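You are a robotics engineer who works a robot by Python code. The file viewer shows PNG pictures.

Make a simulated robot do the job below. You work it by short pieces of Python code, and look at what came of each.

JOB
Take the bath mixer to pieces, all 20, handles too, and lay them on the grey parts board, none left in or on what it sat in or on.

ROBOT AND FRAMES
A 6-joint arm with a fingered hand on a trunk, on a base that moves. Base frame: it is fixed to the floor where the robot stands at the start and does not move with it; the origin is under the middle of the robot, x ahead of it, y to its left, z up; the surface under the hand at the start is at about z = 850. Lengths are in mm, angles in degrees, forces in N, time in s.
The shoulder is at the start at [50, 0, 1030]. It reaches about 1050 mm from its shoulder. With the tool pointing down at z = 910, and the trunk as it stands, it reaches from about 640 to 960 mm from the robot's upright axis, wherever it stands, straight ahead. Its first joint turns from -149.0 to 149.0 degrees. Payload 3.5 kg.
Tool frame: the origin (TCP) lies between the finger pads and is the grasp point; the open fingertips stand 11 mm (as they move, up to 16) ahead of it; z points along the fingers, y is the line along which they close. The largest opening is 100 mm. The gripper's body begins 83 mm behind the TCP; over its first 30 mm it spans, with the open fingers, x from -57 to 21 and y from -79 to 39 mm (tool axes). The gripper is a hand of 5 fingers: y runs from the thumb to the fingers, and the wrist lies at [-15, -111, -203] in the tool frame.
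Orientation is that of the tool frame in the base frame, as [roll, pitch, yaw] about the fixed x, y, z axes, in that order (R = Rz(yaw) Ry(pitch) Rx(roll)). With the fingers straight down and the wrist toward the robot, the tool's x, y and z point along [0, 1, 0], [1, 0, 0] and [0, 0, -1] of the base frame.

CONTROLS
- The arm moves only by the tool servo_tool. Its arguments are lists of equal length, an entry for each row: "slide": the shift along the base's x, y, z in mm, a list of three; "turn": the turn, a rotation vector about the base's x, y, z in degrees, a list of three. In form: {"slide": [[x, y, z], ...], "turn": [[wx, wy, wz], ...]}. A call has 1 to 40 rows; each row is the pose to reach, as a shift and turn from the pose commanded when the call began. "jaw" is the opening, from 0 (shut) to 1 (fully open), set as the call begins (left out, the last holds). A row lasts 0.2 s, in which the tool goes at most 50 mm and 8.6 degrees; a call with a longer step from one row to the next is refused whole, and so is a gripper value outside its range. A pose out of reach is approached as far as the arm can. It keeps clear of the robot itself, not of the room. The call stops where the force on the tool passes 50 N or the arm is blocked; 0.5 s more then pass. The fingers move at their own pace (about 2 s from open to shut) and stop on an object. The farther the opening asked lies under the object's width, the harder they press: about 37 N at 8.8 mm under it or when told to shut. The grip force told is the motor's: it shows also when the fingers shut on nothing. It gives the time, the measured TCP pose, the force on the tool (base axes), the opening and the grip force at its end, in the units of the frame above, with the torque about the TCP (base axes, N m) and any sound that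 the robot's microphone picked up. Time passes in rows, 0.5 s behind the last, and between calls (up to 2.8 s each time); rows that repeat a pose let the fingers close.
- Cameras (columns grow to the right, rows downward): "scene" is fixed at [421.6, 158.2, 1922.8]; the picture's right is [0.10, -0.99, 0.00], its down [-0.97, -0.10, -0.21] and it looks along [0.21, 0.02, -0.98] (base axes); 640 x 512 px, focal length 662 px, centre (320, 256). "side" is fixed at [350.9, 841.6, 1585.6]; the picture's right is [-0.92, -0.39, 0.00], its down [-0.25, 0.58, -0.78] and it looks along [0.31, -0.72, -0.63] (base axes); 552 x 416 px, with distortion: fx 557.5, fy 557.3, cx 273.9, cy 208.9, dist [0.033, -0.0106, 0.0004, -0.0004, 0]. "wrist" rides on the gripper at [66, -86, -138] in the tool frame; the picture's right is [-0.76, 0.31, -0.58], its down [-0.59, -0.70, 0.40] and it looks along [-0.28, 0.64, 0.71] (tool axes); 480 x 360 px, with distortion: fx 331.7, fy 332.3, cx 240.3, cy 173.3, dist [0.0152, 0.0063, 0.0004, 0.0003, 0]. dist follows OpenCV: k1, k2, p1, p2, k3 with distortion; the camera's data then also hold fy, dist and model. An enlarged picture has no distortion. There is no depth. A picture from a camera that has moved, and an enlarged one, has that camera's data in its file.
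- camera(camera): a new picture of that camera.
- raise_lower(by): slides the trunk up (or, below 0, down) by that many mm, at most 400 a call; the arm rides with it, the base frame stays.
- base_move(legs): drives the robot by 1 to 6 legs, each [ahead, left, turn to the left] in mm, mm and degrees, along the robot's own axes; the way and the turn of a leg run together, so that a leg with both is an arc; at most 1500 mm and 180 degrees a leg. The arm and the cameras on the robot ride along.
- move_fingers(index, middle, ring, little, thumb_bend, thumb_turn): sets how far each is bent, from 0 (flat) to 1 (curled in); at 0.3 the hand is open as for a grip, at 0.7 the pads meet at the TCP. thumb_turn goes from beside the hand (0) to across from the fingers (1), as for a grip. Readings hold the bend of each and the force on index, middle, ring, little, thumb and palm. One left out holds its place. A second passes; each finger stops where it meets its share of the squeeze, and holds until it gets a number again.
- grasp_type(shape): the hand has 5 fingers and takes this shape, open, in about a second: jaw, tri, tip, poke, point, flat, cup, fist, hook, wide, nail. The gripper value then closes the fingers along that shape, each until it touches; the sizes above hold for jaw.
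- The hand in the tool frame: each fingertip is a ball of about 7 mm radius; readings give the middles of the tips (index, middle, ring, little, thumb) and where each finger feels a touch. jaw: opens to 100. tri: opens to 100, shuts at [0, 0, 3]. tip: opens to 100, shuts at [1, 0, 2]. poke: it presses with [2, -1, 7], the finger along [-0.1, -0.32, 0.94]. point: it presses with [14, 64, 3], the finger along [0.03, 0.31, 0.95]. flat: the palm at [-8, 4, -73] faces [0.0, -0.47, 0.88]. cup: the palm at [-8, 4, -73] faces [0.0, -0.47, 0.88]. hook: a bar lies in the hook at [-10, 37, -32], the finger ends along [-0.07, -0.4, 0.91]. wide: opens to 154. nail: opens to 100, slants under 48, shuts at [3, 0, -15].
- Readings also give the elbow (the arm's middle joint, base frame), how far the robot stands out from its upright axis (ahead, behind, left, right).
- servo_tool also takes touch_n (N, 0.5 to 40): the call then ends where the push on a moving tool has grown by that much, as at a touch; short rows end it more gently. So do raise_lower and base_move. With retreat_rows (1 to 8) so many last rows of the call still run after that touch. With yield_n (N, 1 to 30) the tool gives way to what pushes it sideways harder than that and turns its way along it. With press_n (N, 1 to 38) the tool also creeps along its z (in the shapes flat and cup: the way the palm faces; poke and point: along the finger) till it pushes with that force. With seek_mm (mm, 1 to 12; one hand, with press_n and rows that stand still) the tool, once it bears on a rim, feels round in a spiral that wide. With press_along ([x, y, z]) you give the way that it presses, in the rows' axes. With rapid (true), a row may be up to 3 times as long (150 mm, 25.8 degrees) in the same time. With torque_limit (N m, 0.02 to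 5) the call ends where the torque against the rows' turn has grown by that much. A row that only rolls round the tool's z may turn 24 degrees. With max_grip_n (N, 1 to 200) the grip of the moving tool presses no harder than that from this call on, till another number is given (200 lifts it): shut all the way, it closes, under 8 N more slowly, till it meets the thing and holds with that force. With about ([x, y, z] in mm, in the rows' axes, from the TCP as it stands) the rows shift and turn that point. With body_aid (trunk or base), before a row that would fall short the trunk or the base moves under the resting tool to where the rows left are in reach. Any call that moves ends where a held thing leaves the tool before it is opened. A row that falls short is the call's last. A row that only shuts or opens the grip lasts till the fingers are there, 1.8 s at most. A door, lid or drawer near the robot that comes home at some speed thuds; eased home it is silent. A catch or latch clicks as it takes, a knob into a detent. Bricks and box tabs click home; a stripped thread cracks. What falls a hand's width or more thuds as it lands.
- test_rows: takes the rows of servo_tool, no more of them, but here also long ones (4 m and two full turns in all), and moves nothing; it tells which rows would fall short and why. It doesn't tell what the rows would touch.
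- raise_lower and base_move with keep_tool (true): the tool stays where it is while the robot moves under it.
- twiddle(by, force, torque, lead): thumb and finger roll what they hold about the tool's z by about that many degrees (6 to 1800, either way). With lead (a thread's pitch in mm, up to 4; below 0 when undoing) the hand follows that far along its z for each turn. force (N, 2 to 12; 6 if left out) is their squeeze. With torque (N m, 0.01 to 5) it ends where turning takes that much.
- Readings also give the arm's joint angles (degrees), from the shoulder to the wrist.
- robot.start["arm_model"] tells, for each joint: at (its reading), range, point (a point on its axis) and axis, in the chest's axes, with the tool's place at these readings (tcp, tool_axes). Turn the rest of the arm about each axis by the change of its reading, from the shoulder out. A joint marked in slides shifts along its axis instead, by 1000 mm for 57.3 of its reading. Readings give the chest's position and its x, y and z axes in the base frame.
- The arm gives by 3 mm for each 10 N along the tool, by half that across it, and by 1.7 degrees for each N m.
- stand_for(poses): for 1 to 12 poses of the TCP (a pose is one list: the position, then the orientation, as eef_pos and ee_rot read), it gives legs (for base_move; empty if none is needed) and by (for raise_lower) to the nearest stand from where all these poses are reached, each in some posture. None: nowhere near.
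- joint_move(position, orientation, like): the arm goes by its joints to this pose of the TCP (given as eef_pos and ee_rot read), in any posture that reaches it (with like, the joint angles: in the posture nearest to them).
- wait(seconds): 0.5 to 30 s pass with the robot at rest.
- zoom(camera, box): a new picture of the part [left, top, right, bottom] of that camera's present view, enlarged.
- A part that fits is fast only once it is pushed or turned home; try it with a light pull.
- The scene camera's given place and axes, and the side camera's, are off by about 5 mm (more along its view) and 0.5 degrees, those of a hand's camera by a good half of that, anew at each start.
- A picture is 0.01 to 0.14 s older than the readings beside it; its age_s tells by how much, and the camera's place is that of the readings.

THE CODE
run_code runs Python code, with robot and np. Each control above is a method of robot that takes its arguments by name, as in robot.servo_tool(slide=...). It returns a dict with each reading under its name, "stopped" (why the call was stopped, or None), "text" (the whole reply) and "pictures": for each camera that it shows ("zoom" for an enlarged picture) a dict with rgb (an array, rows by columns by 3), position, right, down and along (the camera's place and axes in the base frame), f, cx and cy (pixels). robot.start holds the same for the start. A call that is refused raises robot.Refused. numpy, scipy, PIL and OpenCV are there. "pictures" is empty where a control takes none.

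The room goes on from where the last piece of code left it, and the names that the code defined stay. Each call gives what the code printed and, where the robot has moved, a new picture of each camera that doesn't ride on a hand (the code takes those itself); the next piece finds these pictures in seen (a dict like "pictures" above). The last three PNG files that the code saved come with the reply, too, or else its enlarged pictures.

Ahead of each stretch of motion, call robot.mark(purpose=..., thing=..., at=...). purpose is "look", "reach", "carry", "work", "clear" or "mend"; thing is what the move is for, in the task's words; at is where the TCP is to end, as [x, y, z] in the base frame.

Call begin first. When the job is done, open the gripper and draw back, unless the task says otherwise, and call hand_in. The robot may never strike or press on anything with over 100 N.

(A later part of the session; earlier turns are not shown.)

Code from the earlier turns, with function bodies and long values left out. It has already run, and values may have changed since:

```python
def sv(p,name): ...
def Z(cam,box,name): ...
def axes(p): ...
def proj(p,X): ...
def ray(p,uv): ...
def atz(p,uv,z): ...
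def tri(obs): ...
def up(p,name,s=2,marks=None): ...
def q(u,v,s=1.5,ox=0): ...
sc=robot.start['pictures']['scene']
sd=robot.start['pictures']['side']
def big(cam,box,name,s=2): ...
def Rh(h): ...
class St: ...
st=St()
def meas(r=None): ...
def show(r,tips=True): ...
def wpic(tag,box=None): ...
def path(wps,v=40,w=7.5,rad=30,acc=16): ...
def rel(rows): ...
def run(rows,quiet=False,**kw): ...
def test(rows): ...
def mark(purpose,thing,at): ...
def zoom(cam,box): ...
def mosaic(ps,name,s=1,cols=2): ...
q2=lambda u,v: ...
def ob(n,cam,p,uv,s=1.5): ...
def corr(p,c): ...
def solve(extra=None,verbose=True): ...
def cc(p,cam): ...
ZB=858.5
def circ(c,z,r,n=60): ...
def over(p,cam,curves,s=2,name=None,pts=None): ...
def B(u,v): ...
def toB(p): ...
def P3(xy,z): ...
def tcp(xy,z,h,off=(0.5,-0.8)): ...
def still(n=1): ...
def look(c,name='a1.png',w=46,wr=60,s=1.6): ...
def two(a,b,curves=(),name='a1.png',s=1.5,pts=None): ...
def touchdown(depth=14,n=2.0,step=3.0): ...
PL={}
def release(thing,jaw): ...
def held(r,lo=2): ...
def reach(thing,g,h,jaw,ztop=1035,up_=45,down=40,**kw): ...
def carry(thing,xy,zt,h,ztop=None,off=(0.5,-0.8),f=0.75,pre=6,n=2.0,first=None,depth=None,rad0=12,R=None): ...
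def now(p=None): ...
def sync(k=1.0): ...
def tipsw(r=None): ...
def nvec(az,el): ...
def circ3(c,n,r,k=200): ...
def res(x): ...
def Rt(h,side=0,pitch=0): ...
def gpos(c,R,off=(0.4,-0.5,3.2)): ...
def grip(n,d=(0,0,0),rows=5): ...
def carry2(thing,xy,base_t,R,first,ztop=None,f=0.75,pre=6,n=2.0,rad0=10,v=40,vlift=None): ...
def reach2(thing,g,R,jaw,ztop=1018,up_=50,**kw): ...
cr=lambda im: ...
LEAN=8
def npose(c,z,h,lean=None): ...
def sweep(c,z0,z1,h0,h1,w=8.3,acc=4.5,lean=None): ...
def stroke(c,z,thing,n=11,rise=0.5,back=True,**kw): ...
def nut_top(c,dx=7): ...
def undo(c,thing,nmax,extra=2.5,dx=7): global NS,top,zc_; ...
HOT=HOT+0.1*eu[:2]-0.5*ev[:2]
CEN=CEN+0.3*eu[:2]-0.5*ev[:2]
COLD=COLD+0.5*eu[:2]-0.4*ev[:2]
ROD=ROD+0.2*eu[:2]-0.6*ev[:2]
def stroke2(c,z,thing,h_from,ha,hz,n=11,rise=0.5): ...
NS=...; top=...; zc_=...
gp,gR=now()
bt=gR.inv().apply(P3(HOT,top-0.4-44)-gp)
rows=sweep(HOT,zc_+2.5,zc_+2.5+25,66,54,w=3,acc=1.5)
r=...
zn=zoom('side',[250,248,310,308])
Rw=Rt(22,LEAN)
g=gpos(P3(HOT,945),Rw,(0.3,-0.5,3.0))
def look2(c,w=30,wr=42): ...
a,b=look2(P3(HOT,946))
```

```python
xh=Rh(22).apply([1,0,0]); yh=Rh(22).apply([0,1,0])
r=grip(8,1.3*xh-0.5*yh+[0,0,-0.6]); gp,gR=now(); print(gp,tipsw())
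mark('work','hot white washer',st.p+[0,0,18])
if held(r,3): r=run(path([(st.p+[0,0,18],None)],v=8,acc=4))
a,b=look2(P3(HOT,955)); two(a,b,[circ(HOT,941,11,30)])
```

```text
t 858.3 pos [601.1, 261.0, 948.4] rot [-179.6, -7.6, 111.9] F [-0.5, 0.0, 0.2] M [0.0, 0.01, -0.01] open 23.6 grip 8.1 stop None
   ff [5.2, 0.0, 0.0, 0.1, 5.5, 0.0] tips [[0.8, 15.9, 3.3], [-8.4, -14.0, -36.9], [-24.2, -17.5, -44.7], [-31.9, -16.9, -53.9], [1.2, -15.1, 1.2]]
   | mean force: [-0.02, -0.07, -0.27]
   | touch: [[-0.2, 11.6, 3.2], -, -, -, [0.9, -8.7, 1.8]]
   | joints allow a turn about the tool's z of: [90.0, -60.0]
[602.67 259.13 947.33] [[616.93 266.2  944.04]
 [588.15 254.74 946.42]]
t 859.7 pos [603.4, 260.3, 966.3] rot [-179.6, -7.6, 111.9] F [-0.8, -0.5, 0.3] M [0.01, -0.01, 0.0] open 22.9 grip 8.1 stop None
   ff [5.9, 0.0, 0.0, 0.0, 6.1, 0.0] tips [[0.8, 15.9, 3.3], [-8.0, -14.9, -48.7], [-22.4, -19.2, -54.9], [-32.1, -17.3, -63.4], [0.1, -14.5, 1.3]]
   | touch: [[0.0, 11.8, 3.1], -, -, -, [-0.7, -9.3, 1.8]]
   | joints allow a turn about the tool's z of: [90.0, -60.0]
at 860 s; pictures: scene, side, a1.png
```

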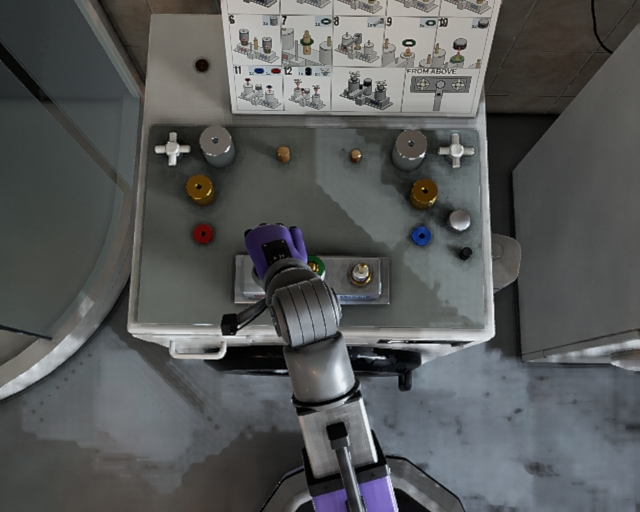

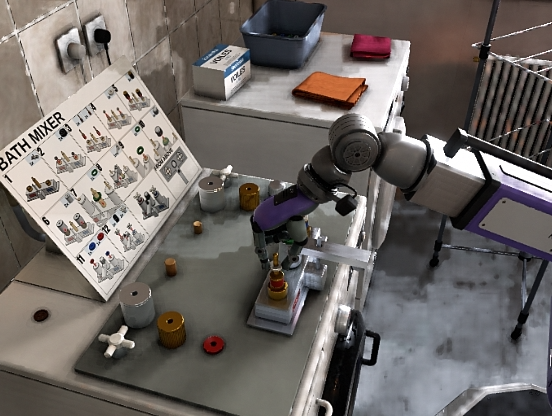

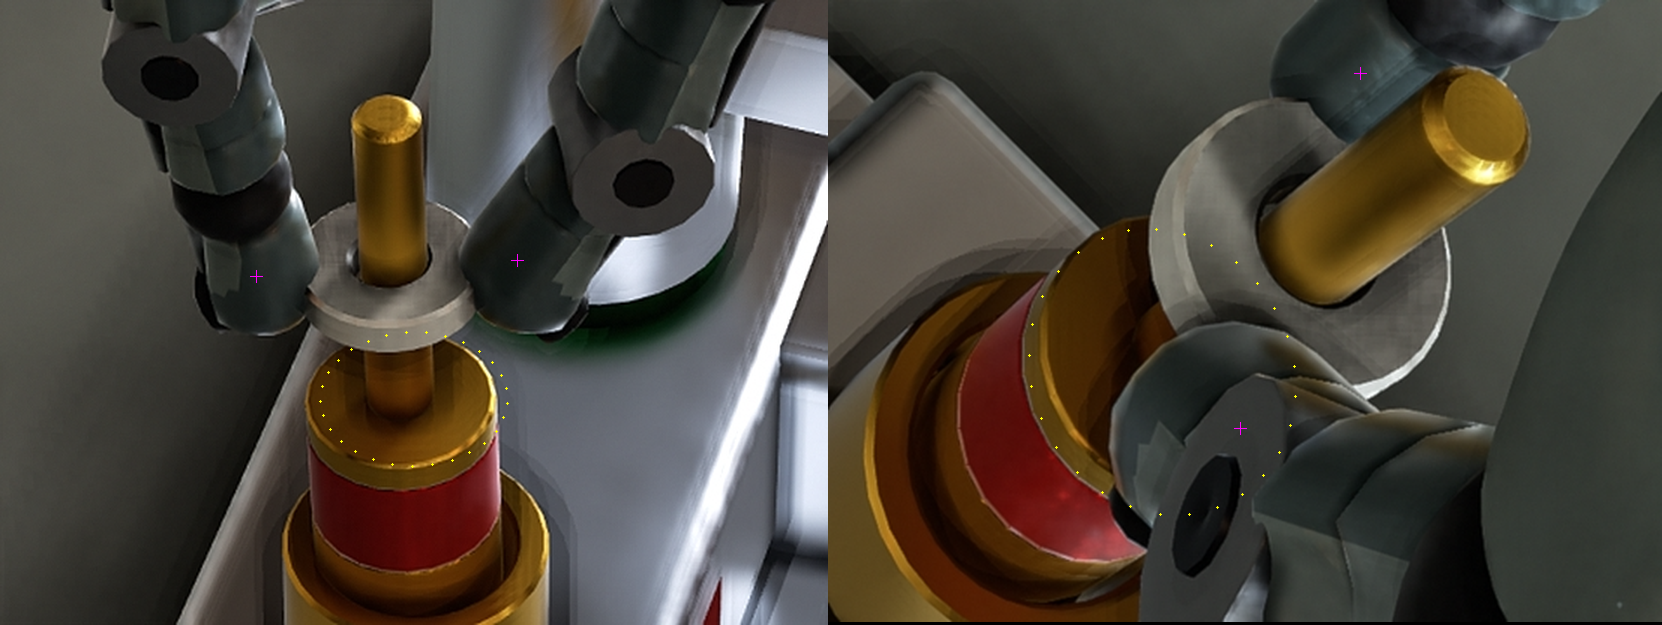

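```python
def carry3(thing,xy,base_t,R,first,ztop=None,shift=(0,0,0),f=0.85,pre=5,n=2.0,v=28,acc=(5,12)):
    PL[thing]=np.array(xy); g=P3(xy,ZB+0.3)-R.apply(base_t); mark('carry',thing,g)
    ztop=first if ztop is None else ztop; s0=st.p+np.array(shift,float)
    wps=[(P3(s0[:2],first),None),(P3((1-f)*st.p[:2]+f*g[:2],ztop),R),(g+[0,0,40],None),(g+[0,0,pre],None)]
    r=run(path(wps,rad=[10,60,25],acc=acc,v=v,w=5),quiet=True)
    if r['stopped']: show(r); return r
    sync(1.0)
    return touchdown(st.p[2]-g[2]+6,n)
r=carry3('hot white washer',B(22,192),(0,0.5,10.8),Rt(8,LEAN),1014,1005,shift=-2*yh)
a,b=look2(P3(PL['hot white washer'],864)); two(a,b,[circ(PL['hot white washer'],ZB,11,30)])
zz=zoom('scene',[240,235,380,325]); over(zz,'sc',[circ(CEN,979,4,12),circ(CEN,963,18.5,30),circ(ROD,975,3,10),circ(COLD,945.5,11,30),circ(COLD,988,3,12),circ(HOT,941,11,30),circ(HOT,988,3,12)],2,'a3.png')
```

```text
t 864.0 pos [610.9, 377.7, 871.1] rot [-179.7, -7.7, 97.8] F [0.3, 0.1, 0.3] M [0.02, -0.01, 0.0] open 22.9 grip 8.0 stop stopped in row 3: the force on the tool changed by as much as was asked; the commanded pose now lies on the row's line, as far along as the tool got
   ff [6.1, 0.0, 0.1, 0.0, 6.5, 0.0] tips [[1.2, 17.3, 3.0], [-8.0, -14.9, -48.7], [-22.4, -19.2, -54.9], [-32.1, -17.3, -63.4], [0.1, -14.5, 1.3]]
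   | touch: [[-0.2, 11.8, 2.7], -, -, -, [-0.1, -9.0, 3.7]]
   | joints allow a turn about the tool's z of: [90.0, -90.0]
   | stopped in row 3: the force on the tool changed by as much as was asked; the commanded pose now lies on the row's line, as far along as the tool got
at 864 s; pictures: scene, side, a1.png, a3.png
```

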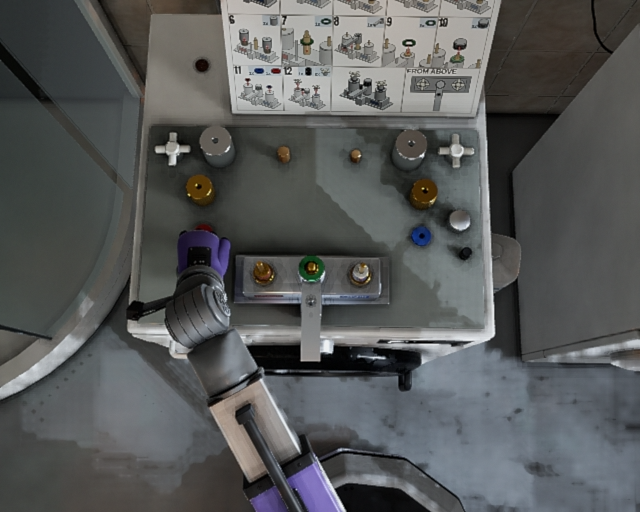

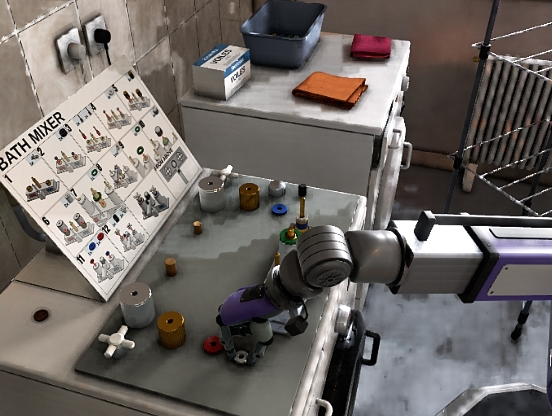

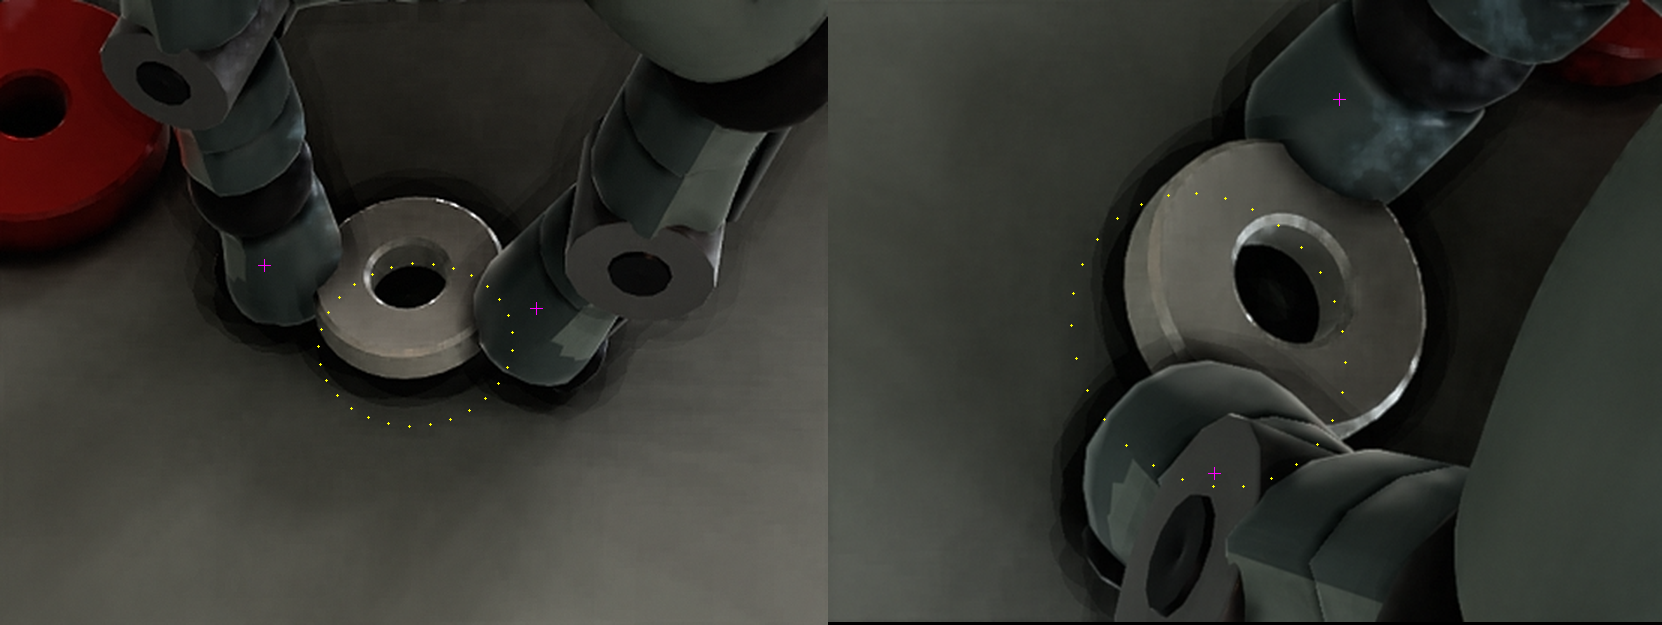

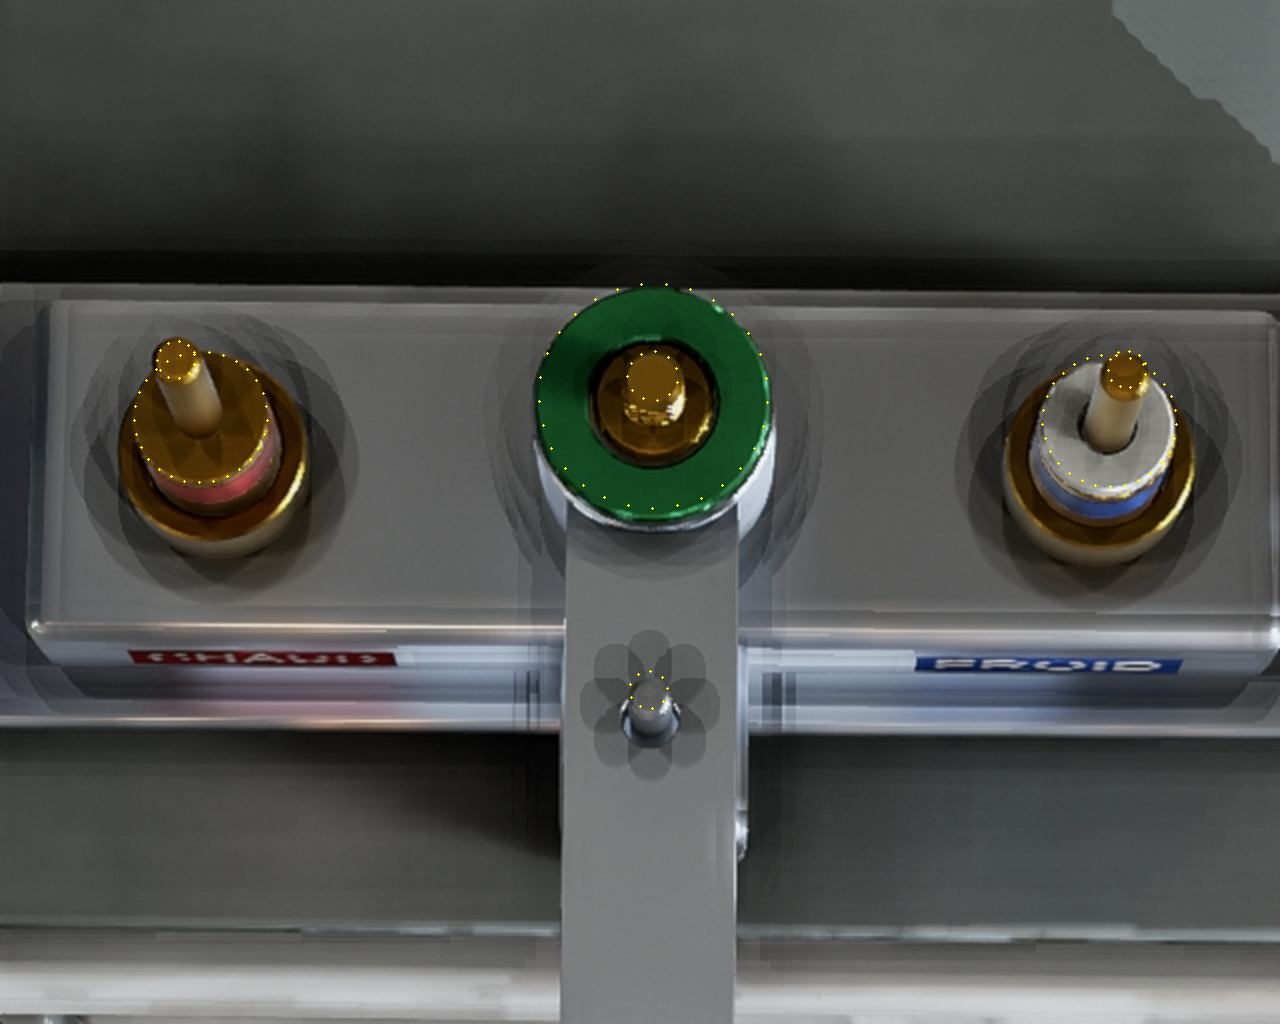

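```python
release('hot white washer',0.30)
Rw=Rt(15,LEAN)
g=gpos(P3(HOT,934.5),Rw,(0.3,-0.3,3.0))
e=reach2('red cartridge',g,Rw,0.32,ztop=1018,up_=70); show(st.last)
a,b=look(P3(HOT,940),w=36,wr=55); two(a,b,[circ(HOT,941,11,30)])
print(tipsw())
```

```text
error [ 1.58 -1.   -0.52]
t 868.4 pos [603.0, 258.3, 936.4] rot [179.9, -7.8, 104.9] F [-0.5, 0.1, -0.6] M [0.02, -0.01, 0.02] open 28.6 grip 0.1 stop None
   ff [0.2, 0.0, 0.1, 0.0, 0.1, 0.0] tips [[0.1, 23.5, 4.4], [-9.1, -11.6, -32.4], [-22.2, -17.0, -40.8], [-33.0, -15.4, -48.4], [0.0, -24.7, 2.8]]
   | joints allow a turn about the tool's z of: [90.0, -60.0]
[[624.95 264.21 933.08]
 [578.44 251.53 934.62]]
at 868 s; pictures: scene, side, a1.png
```

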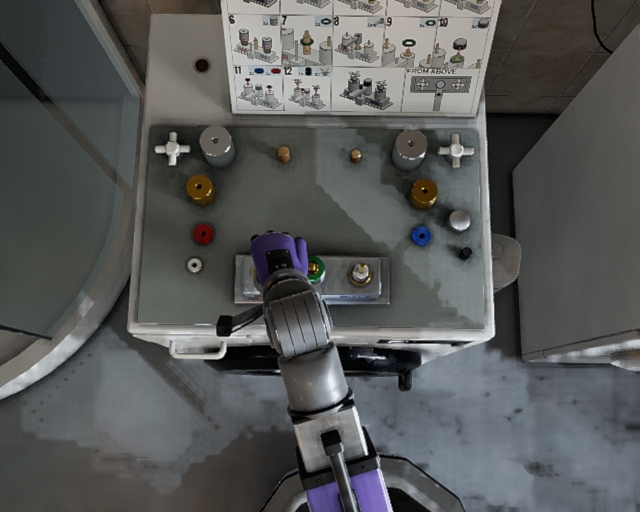

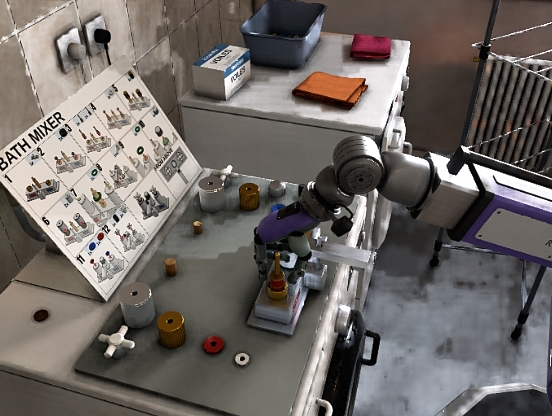

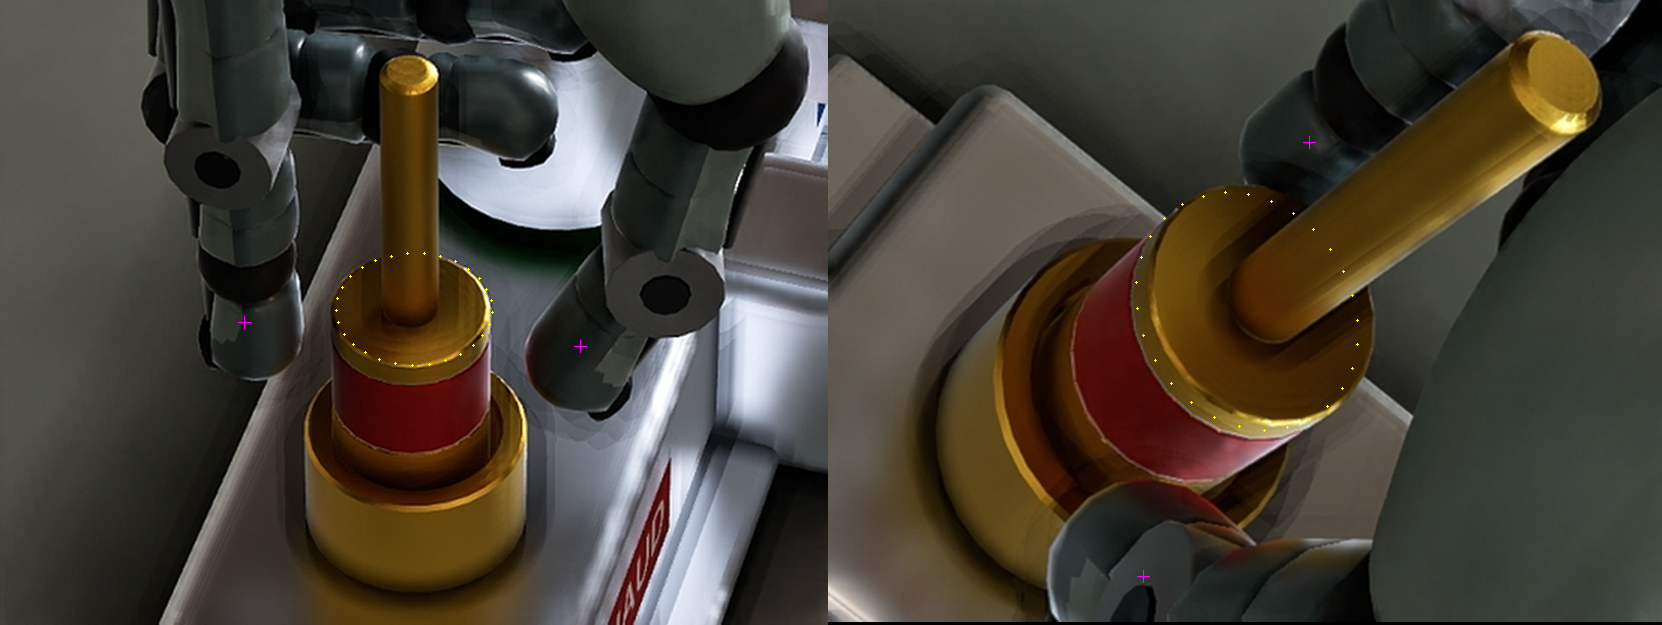

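```python
r=grip(11,[-0.9,1.0,0.5]); gp,gR=now(); print(gp,tipsw())
mark('work','red cartridge',st.p+[0,0,28])
if held(r,4): r=run(path([(st.p+[0,0,28],None)],v=8,acc=4),touch_n=7)
a,b=look(P3(HOT,945),w=44,wr=70); two(a,b,[circ(HOT,917.5,15.5,30)])
```

```text
t 869.9 pos [601.3, 259.3, 937.3] rot [179.9, -7.8, 104.9] F [1.3, 0.3, -1.5] M [-0.01, 0.01, -0.02] open 18.2 grip 9.8 stop None
   ff [8.0, 0.0, 0.0, 0.1, 8.0, 0.0] tips [[0.1, 17.8, 3.2], [-8.6, -12.7, -35.7], [-23.3, -17.7, -44.2], [-32.3, -17.9, -53.0], [-0.1, -14.7, 1.9]]
   | mean force: [-0.12, 0.0, 0.06]
   | touch: [[0.7, 12.8, 2.0], -, -, -, [1.1, -9.2, 2.4]]
   | joints allow a turn about the tool's z of: [90.0, -60.0]
[601.82 260.04 938.08] [[618.89 265.11 934.92]
 [587.57 256.44 936.18]]
t 871.8 pos [601.5, 259.8, 965.5] rot [179.9, -7.8, 104.9] F [-1.2, -0.6, -1.5] M [0.01, 0.0, -0.02] open 20.3 grip 10.8 stop None
   ff [9.9, 0.0, 0.0, 0.0, 9.8, 0.0] tips [[-0.2, 15.8, 3.2], [-8.0, -16.1, -49.2], [-23.3, -18.6, -55.7], [-32.0, -17.5, -62.8], [-0.1, -14.7, 1.9]]
   | touch: [[0.5, 13.9, 1.8], -, -, -, [1.0, -9.0, 3.2]]
   | joints allow a turn about the tool's z of: [80.0, -60.0]
at 872 s; pictures: scene, side, a1.png
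```

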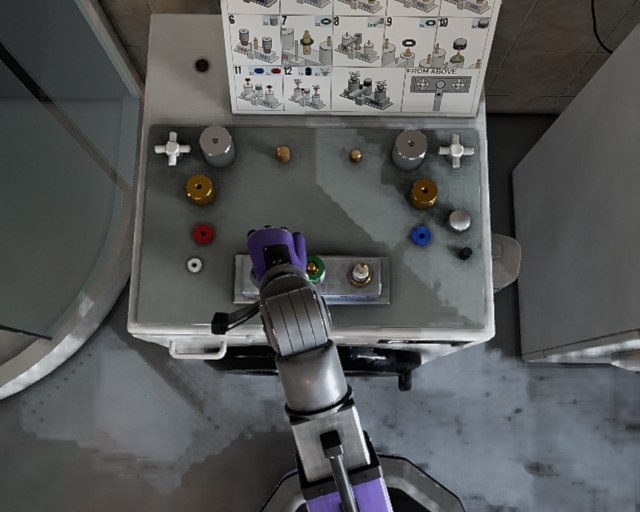

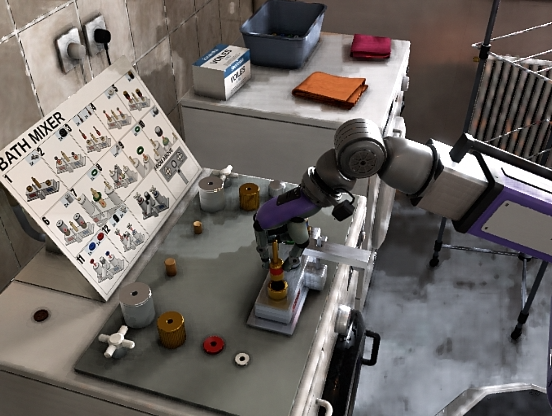

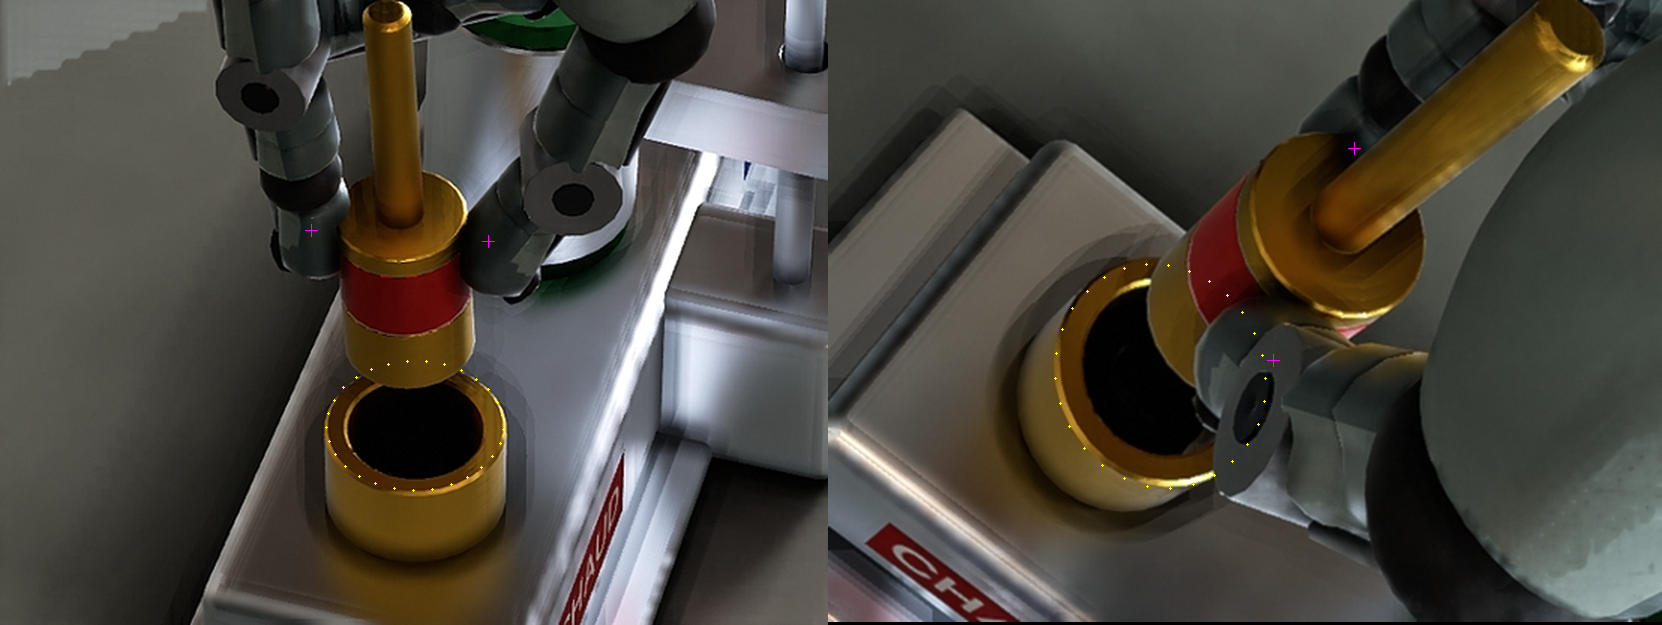

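```python
bt=gR.inv().apply(P3(HOT,911)-gp); print(bt)
r=carry3('red cartridge',B(-38,190),bt,Rt(15,LEAN),972,968,pre=8)
a,b=look(P3(PL['red cartridge'],885),w=44,wr=70); two(a,b,[circ(PL['red cartridge'],ZB,11,30)])
def bright(p,gam=0.45):
    o=dict(p); o['rgb']=(255*(p['rgb']/255.)**gam).astype(np.uint8); return o
u,v=proj(cc(sc,'sc'),P3(HOT,915)); zw=zoom('scene',[u-25,v-20,u+25,v+20])
over(bright(zw),'sc',[circ(HOT,917.5,15.5,30)],1.6,'a2.png')
u,v=proj(cc(sd,'sd'),P3(HOT,915)); zw2=zoom('side',[u-22,v-17,u+22,v+17])
over(bright(zw2),'sd',[circ(HOT,917.5,15.5,30)],1.6,'a3.png')
```

```text
[-3.86 -1.26 26.8 ]
t 875.9 pos [553.4, 372.0, 886.6] rot [179.8, -7.8, 104.9] F [-0.1, -0.9, 0.2] M [0.01, 0.01, 0.0] open 20.3 grip 10.5 stop stopped in row 5: the force on the tool changed by as much as was asked; the commanded pose now lies on the row's line, as far along as the tool got
   ff [10.2, 0.0, 0.0, 0.1, 9.6, 0.0] tips [[-0.2, 15.8, 3.2], [-8.0, -16.1, -49.2], [-23.3, -18.6, -55.7], [-32.0, -17.5, -62.8], [-0.1, -14.7, 1.9]]
   | touch: [[0.3, 13.7, 2.5], -, -, -, [0.8, -7.7, 2.3]]
   | joints allow a turn about the tool's z of: [90.0, -80.0]
   | stopped in row 5: the force on the tool changed by as much as was asked; the commanded pose now lies on the row's line, as far along as the tool got
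at 876 s; pictures: scene, side, a1.png, a2.png, a3.png
```

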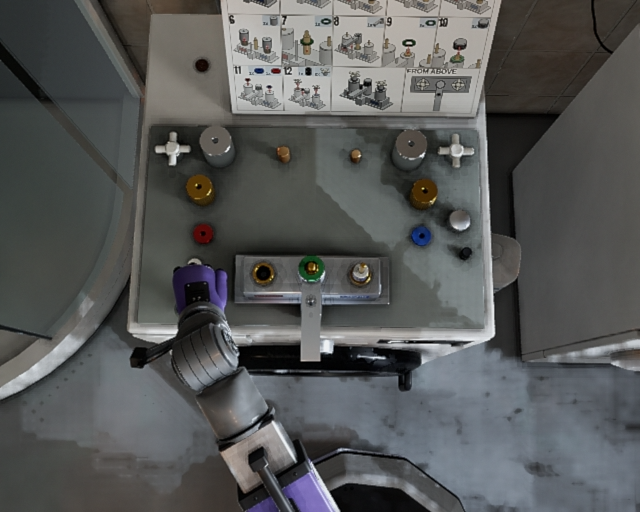

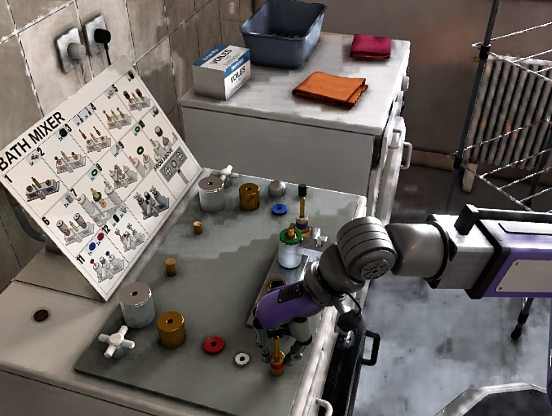

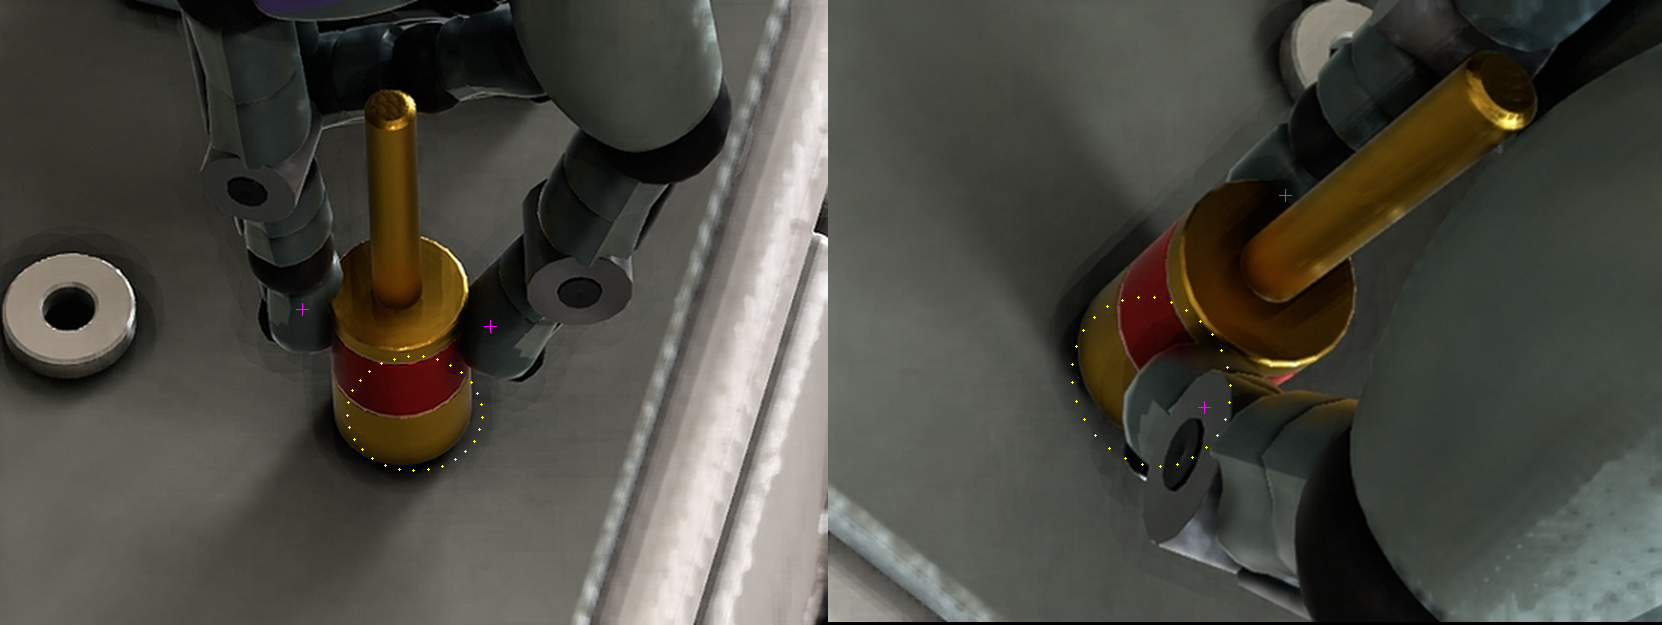

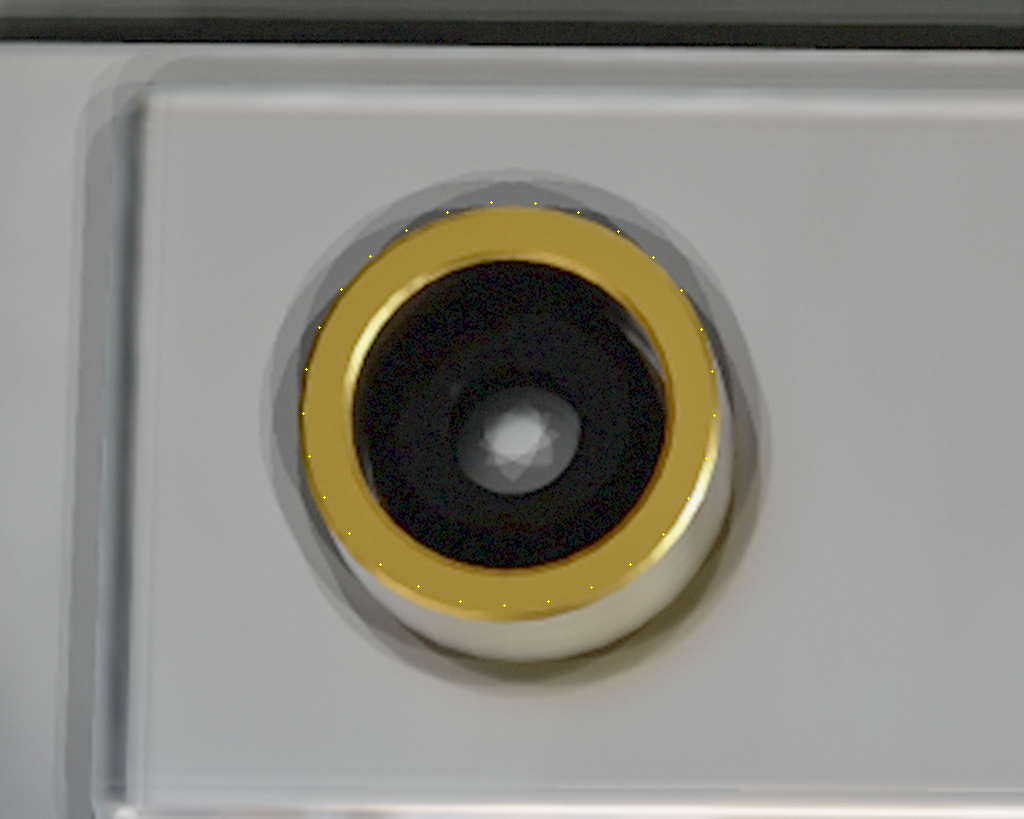

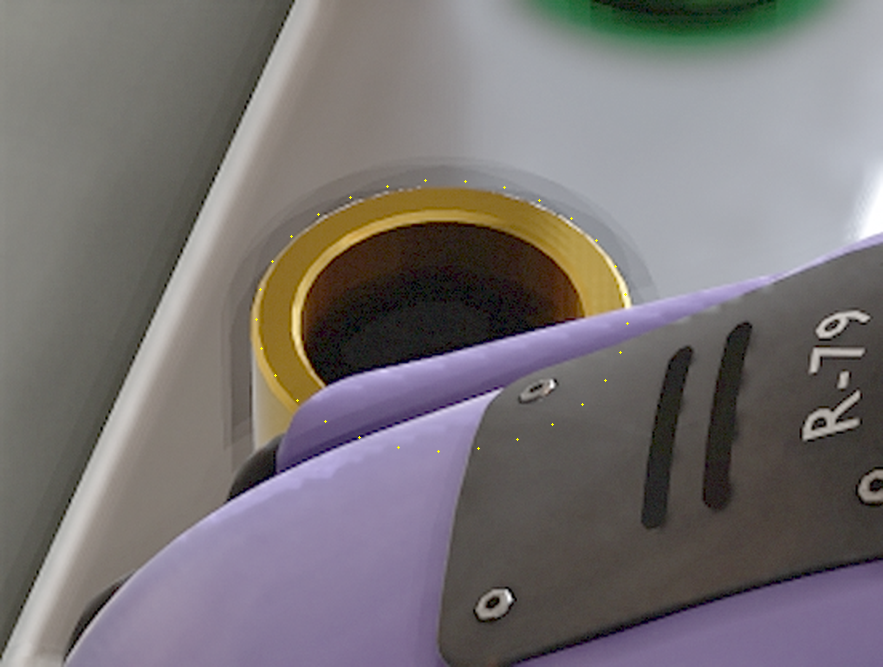

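```python
release('red cartridge',0.36)
HW=30; Rw=Rt(HW,LEAN)
g=gpos(P3(COLD,944.3),Rw,(0.3,-0.5,3.0))
e=reach2('cold white washer',g,Rw,0.31,ztop=1020,up_=110); show(st.last)
a,b=look2(P3(COLD,946)); two(a,b,[circ(COLD,945.5,11,30)])
T=tipsw(); print(T,T.mean(0)-P3(COLD,944.3))
```

```text
error [0.41 0.3  0.79]
t 880.8 pos [617.0, 110.8, 947.8] rot [-179.9, -8.5, 120.0] F [0.2, -0.3, -0.7] M [0.0, -0.02, 0.01] open 34.0 grip 0.1 stop None
   ff [0.0, 0.0, 0.0, 0.1, 0.1, 0.1] tips [[0.6, 21.4, 4.4], [-8.9, -12.3, -31.4], [-24.5, -16.5, -39.9], [-33.3, -14.8, -47.9], [0.0, -23.2, 2.1]]
   | joints allow a turn about the tool's z of: [110.0, -30.0]
[[635.17 121.84 943.91]
 [597.02  98.74 946.24]] [ 0.16 -0.22  0.78]
at 881 s; pictures: scene, side, a1.png
```

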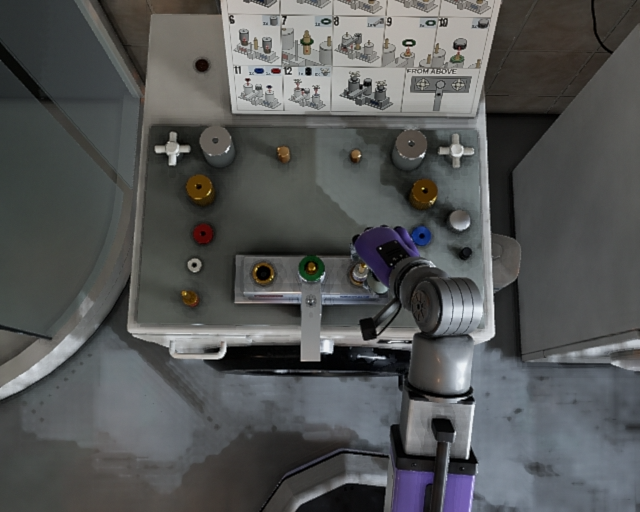

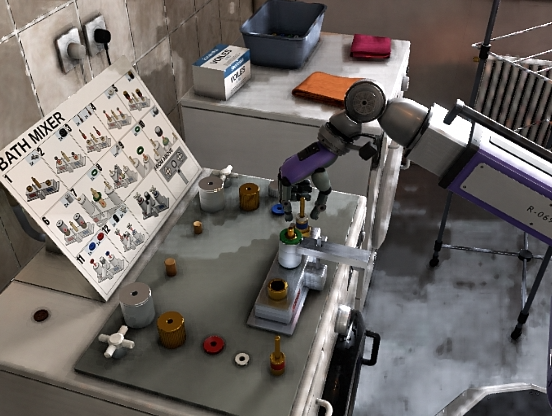

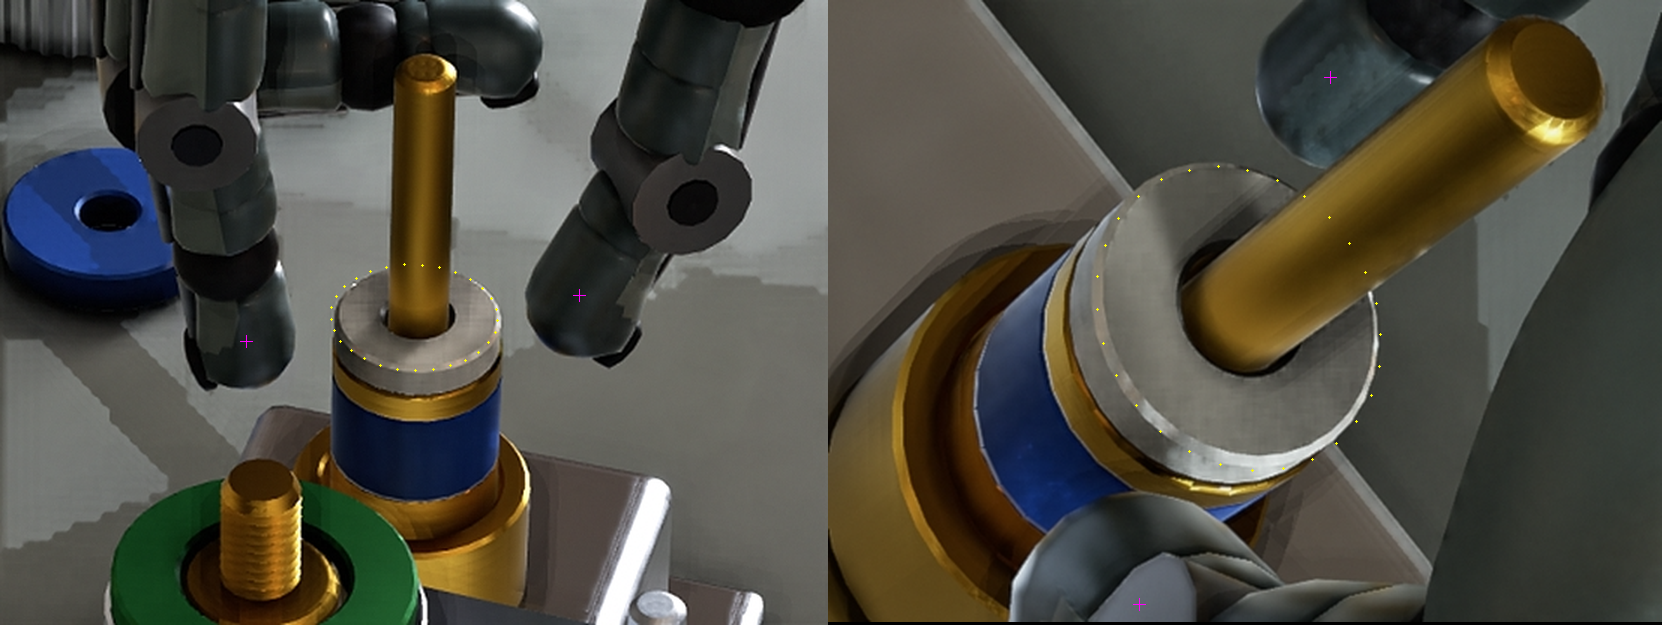

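```python
r=grip(8,[0,0,-1.0]); gp,gR=now(); print(gp,tipsw())
mark('work','cold white washer',st.p+[0,0,18])
if held(r,3): r=run(path([(st.p+[0,0,18],None)],v=8,acc=4))
a,b=look2(P3(COLD,955)); two(a,b,[circ(COLD,941,11,30)])
```

```text
t 882.3 pos [617.4, 110.3, 947.8] rot [-179.9, -8.5, 120.0] F [-1.2, -0.9, 2.2] M [-0.01, 0.0, 0.02] open 16.0 grip 8.2 stop None
   ff [7.2, 0.0, 0.0, 0.0, 7.9, 0.0] tips [[-0.2, 16.1, 3.4], [-9.0, -14.5, -35.9], [-23.9, -18.2, -43.6], [-31.8, -16.8, -52.5], [0.3, -14.5, 1.8]]
   | mean force: [-0.3, -0.46, 0.68]
   | touch: [[0.3, 11.5, 3.6], -, -, -, [-0.1, -8.5, 4.3]]
   | joints allow a turn about the tool's z of: [110.0, -30.0]
[617.83 109.58 948.18] [[631.62 117.87 944.74]
 [604.98 102.81 946.49]]
t 883.9 pos [617.0, 110.2, 964.6] rot [-179.9, -8.5, 120.0] F [-0.4, 0.0, 0.2] M [-0.01, 0.01, 0.03] open 14.2 grip 8.7 stop None
   ff [7.9, 0.1, 0.0, 0.0, 7.8, 0.0] tips [[0.5, 14.8, 3.0], [-7.7, -16.0, -49.2], [-22.9, -19.3, -54.9], [-33.0, -17.5, -62.9], [0.3, -14.9, 1.3]]
   | touch: [[0.8, 10.7, 2.9], -, -, -, [-0.1, -9.9, 2.6]]
   | joints allow a turn about the tool's z of: [110.0, -30.0]
at 884 s; pictures: scene, side, a1.png
```

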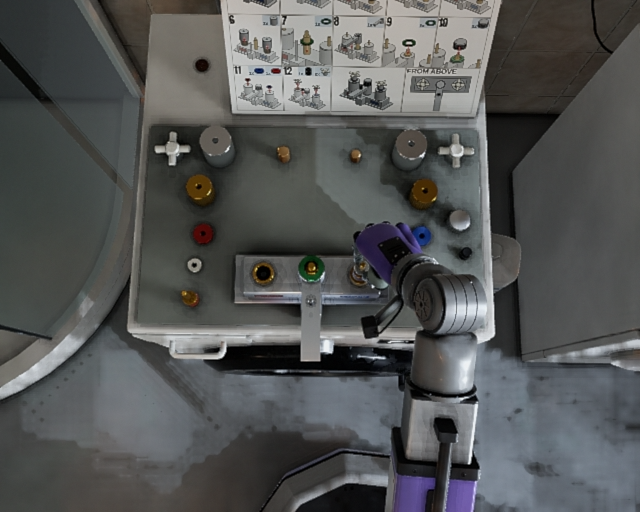

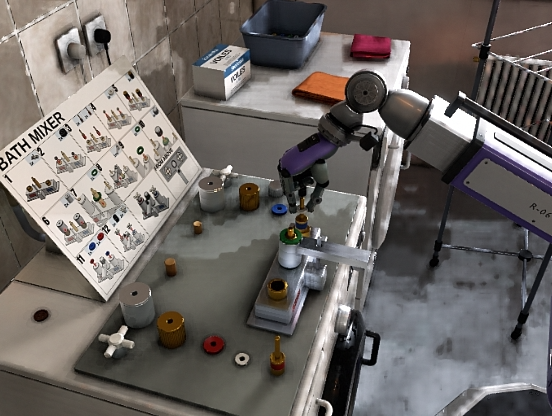

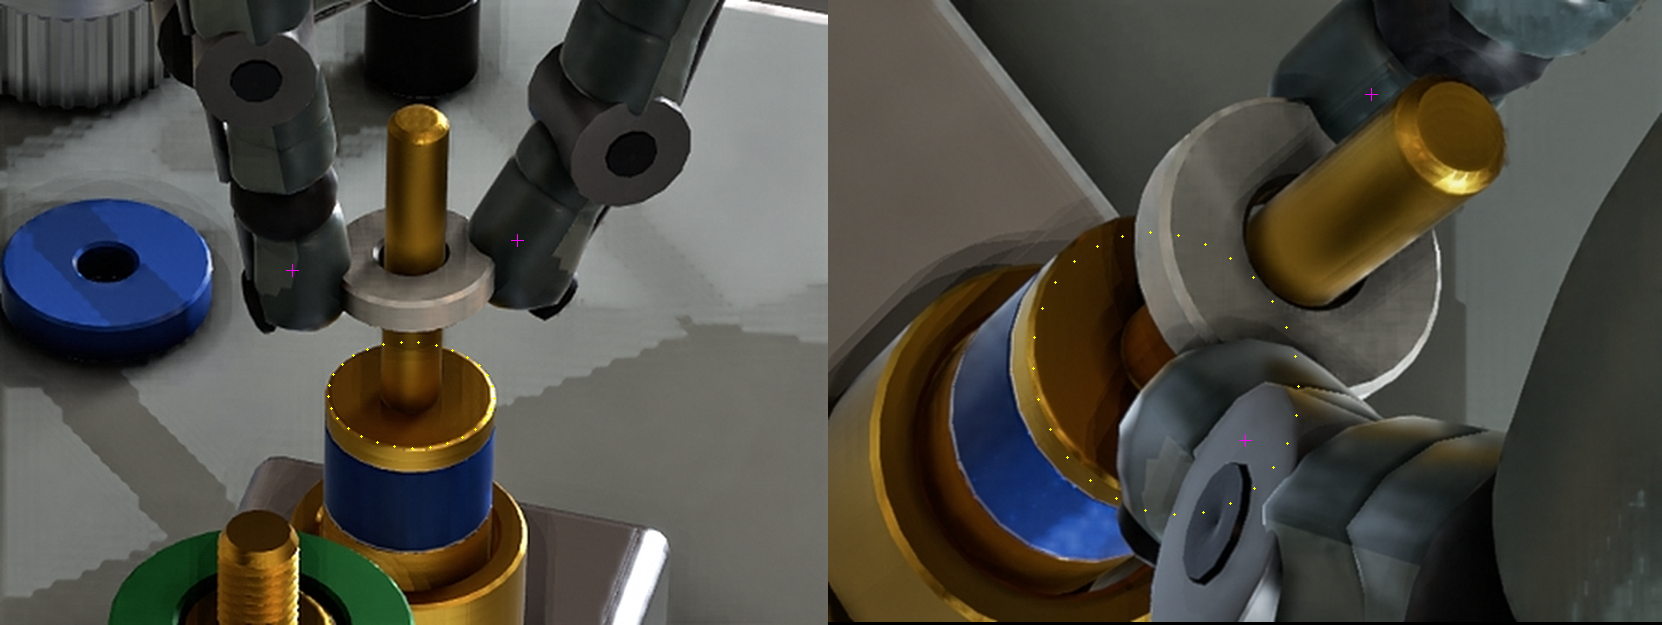

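```python
r=carry3('cold white washer',B(20,-185),(0,0,10.8),Rt(35,LEAN),1014,1005)
assert r['stopped'] and 'force on the tool changed' in r['stopped']
release('cold white washer',0.30)
Rw=Rt(42,LEAN)
g=gpos(P3(COLD,934.5),Rw,(0.3,-0.3,3.0))
e=reach2('blue cartridge',g,Rw,0.32,ztop=1018,up_=80); show(st.last)
a,b=look(P3(COLD,940),w=36,wr=55); two(a,b,[circ(COLD,941,11,30)])
T=tipsw(); print(T,T.mean(0)-P3(COLD,934.5))
```

```text
t 888.2 pos [648.5, 2.5, 871.5] rot [-179.6, -8.4, 125.0] F [-0.2, -0.3, -0.4] M [0.01, 0.02, -0.01] open 13.9 grip 8.1 stop stopped in row 3: the force on the tool changed by as much as was asked; the commanded pose now lies on the row's line, as far along as the tool got
   ff [7.7, 0.1, 0.0, 0.1, 7.7, 0.0] tips [[1.2, 14.0, 2.9], [-7.7, -16.0, -49.2], [-23.7, -18.6, -54.7], [-33.0, -17.5, -62.9], [1.4, -14.9, 3.3]]
   | touch: [[0.9, 9.8, 3.0], -, -, -, [1.2, -9.2, 3.0]]
   | joints allow a turn about the tool's z of: [130.0, -20.0]
   | stopped in row 3: the force on the tool changed by as much as was asked; the commanded pose now lies on the row's line, as far along as the tool got
error [-1.42 -0.19 -0.54]
t 892.6 pos [614.7, 110.3, 936.7] rot [179.6, -7.9, 132.0] F [-0.1, -0.3, -0.4] M [-0.04, -0.01, 0.01] open 32.1 grip 0.0 stop None
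   ff [0.0, 0.0, 0.0, 0.1, 0.1, 0.0] tips [[0.0, 23.4, 4.3], [-8.9, -12.3, -31.8], [-24.3, -17.3, -40.9], [-32.9, -16.3, -49.0], [0.6, -24.6, 2.5]]
   | joints allow a turn about the tool's z of: [120.0, -20.0]
[[632.81 125.72 932.95]
 [596.76  94.01 934.55]] [-1.15 -0.64 -0.75]
at 893 s; pictures: scene, side, a1.png
```

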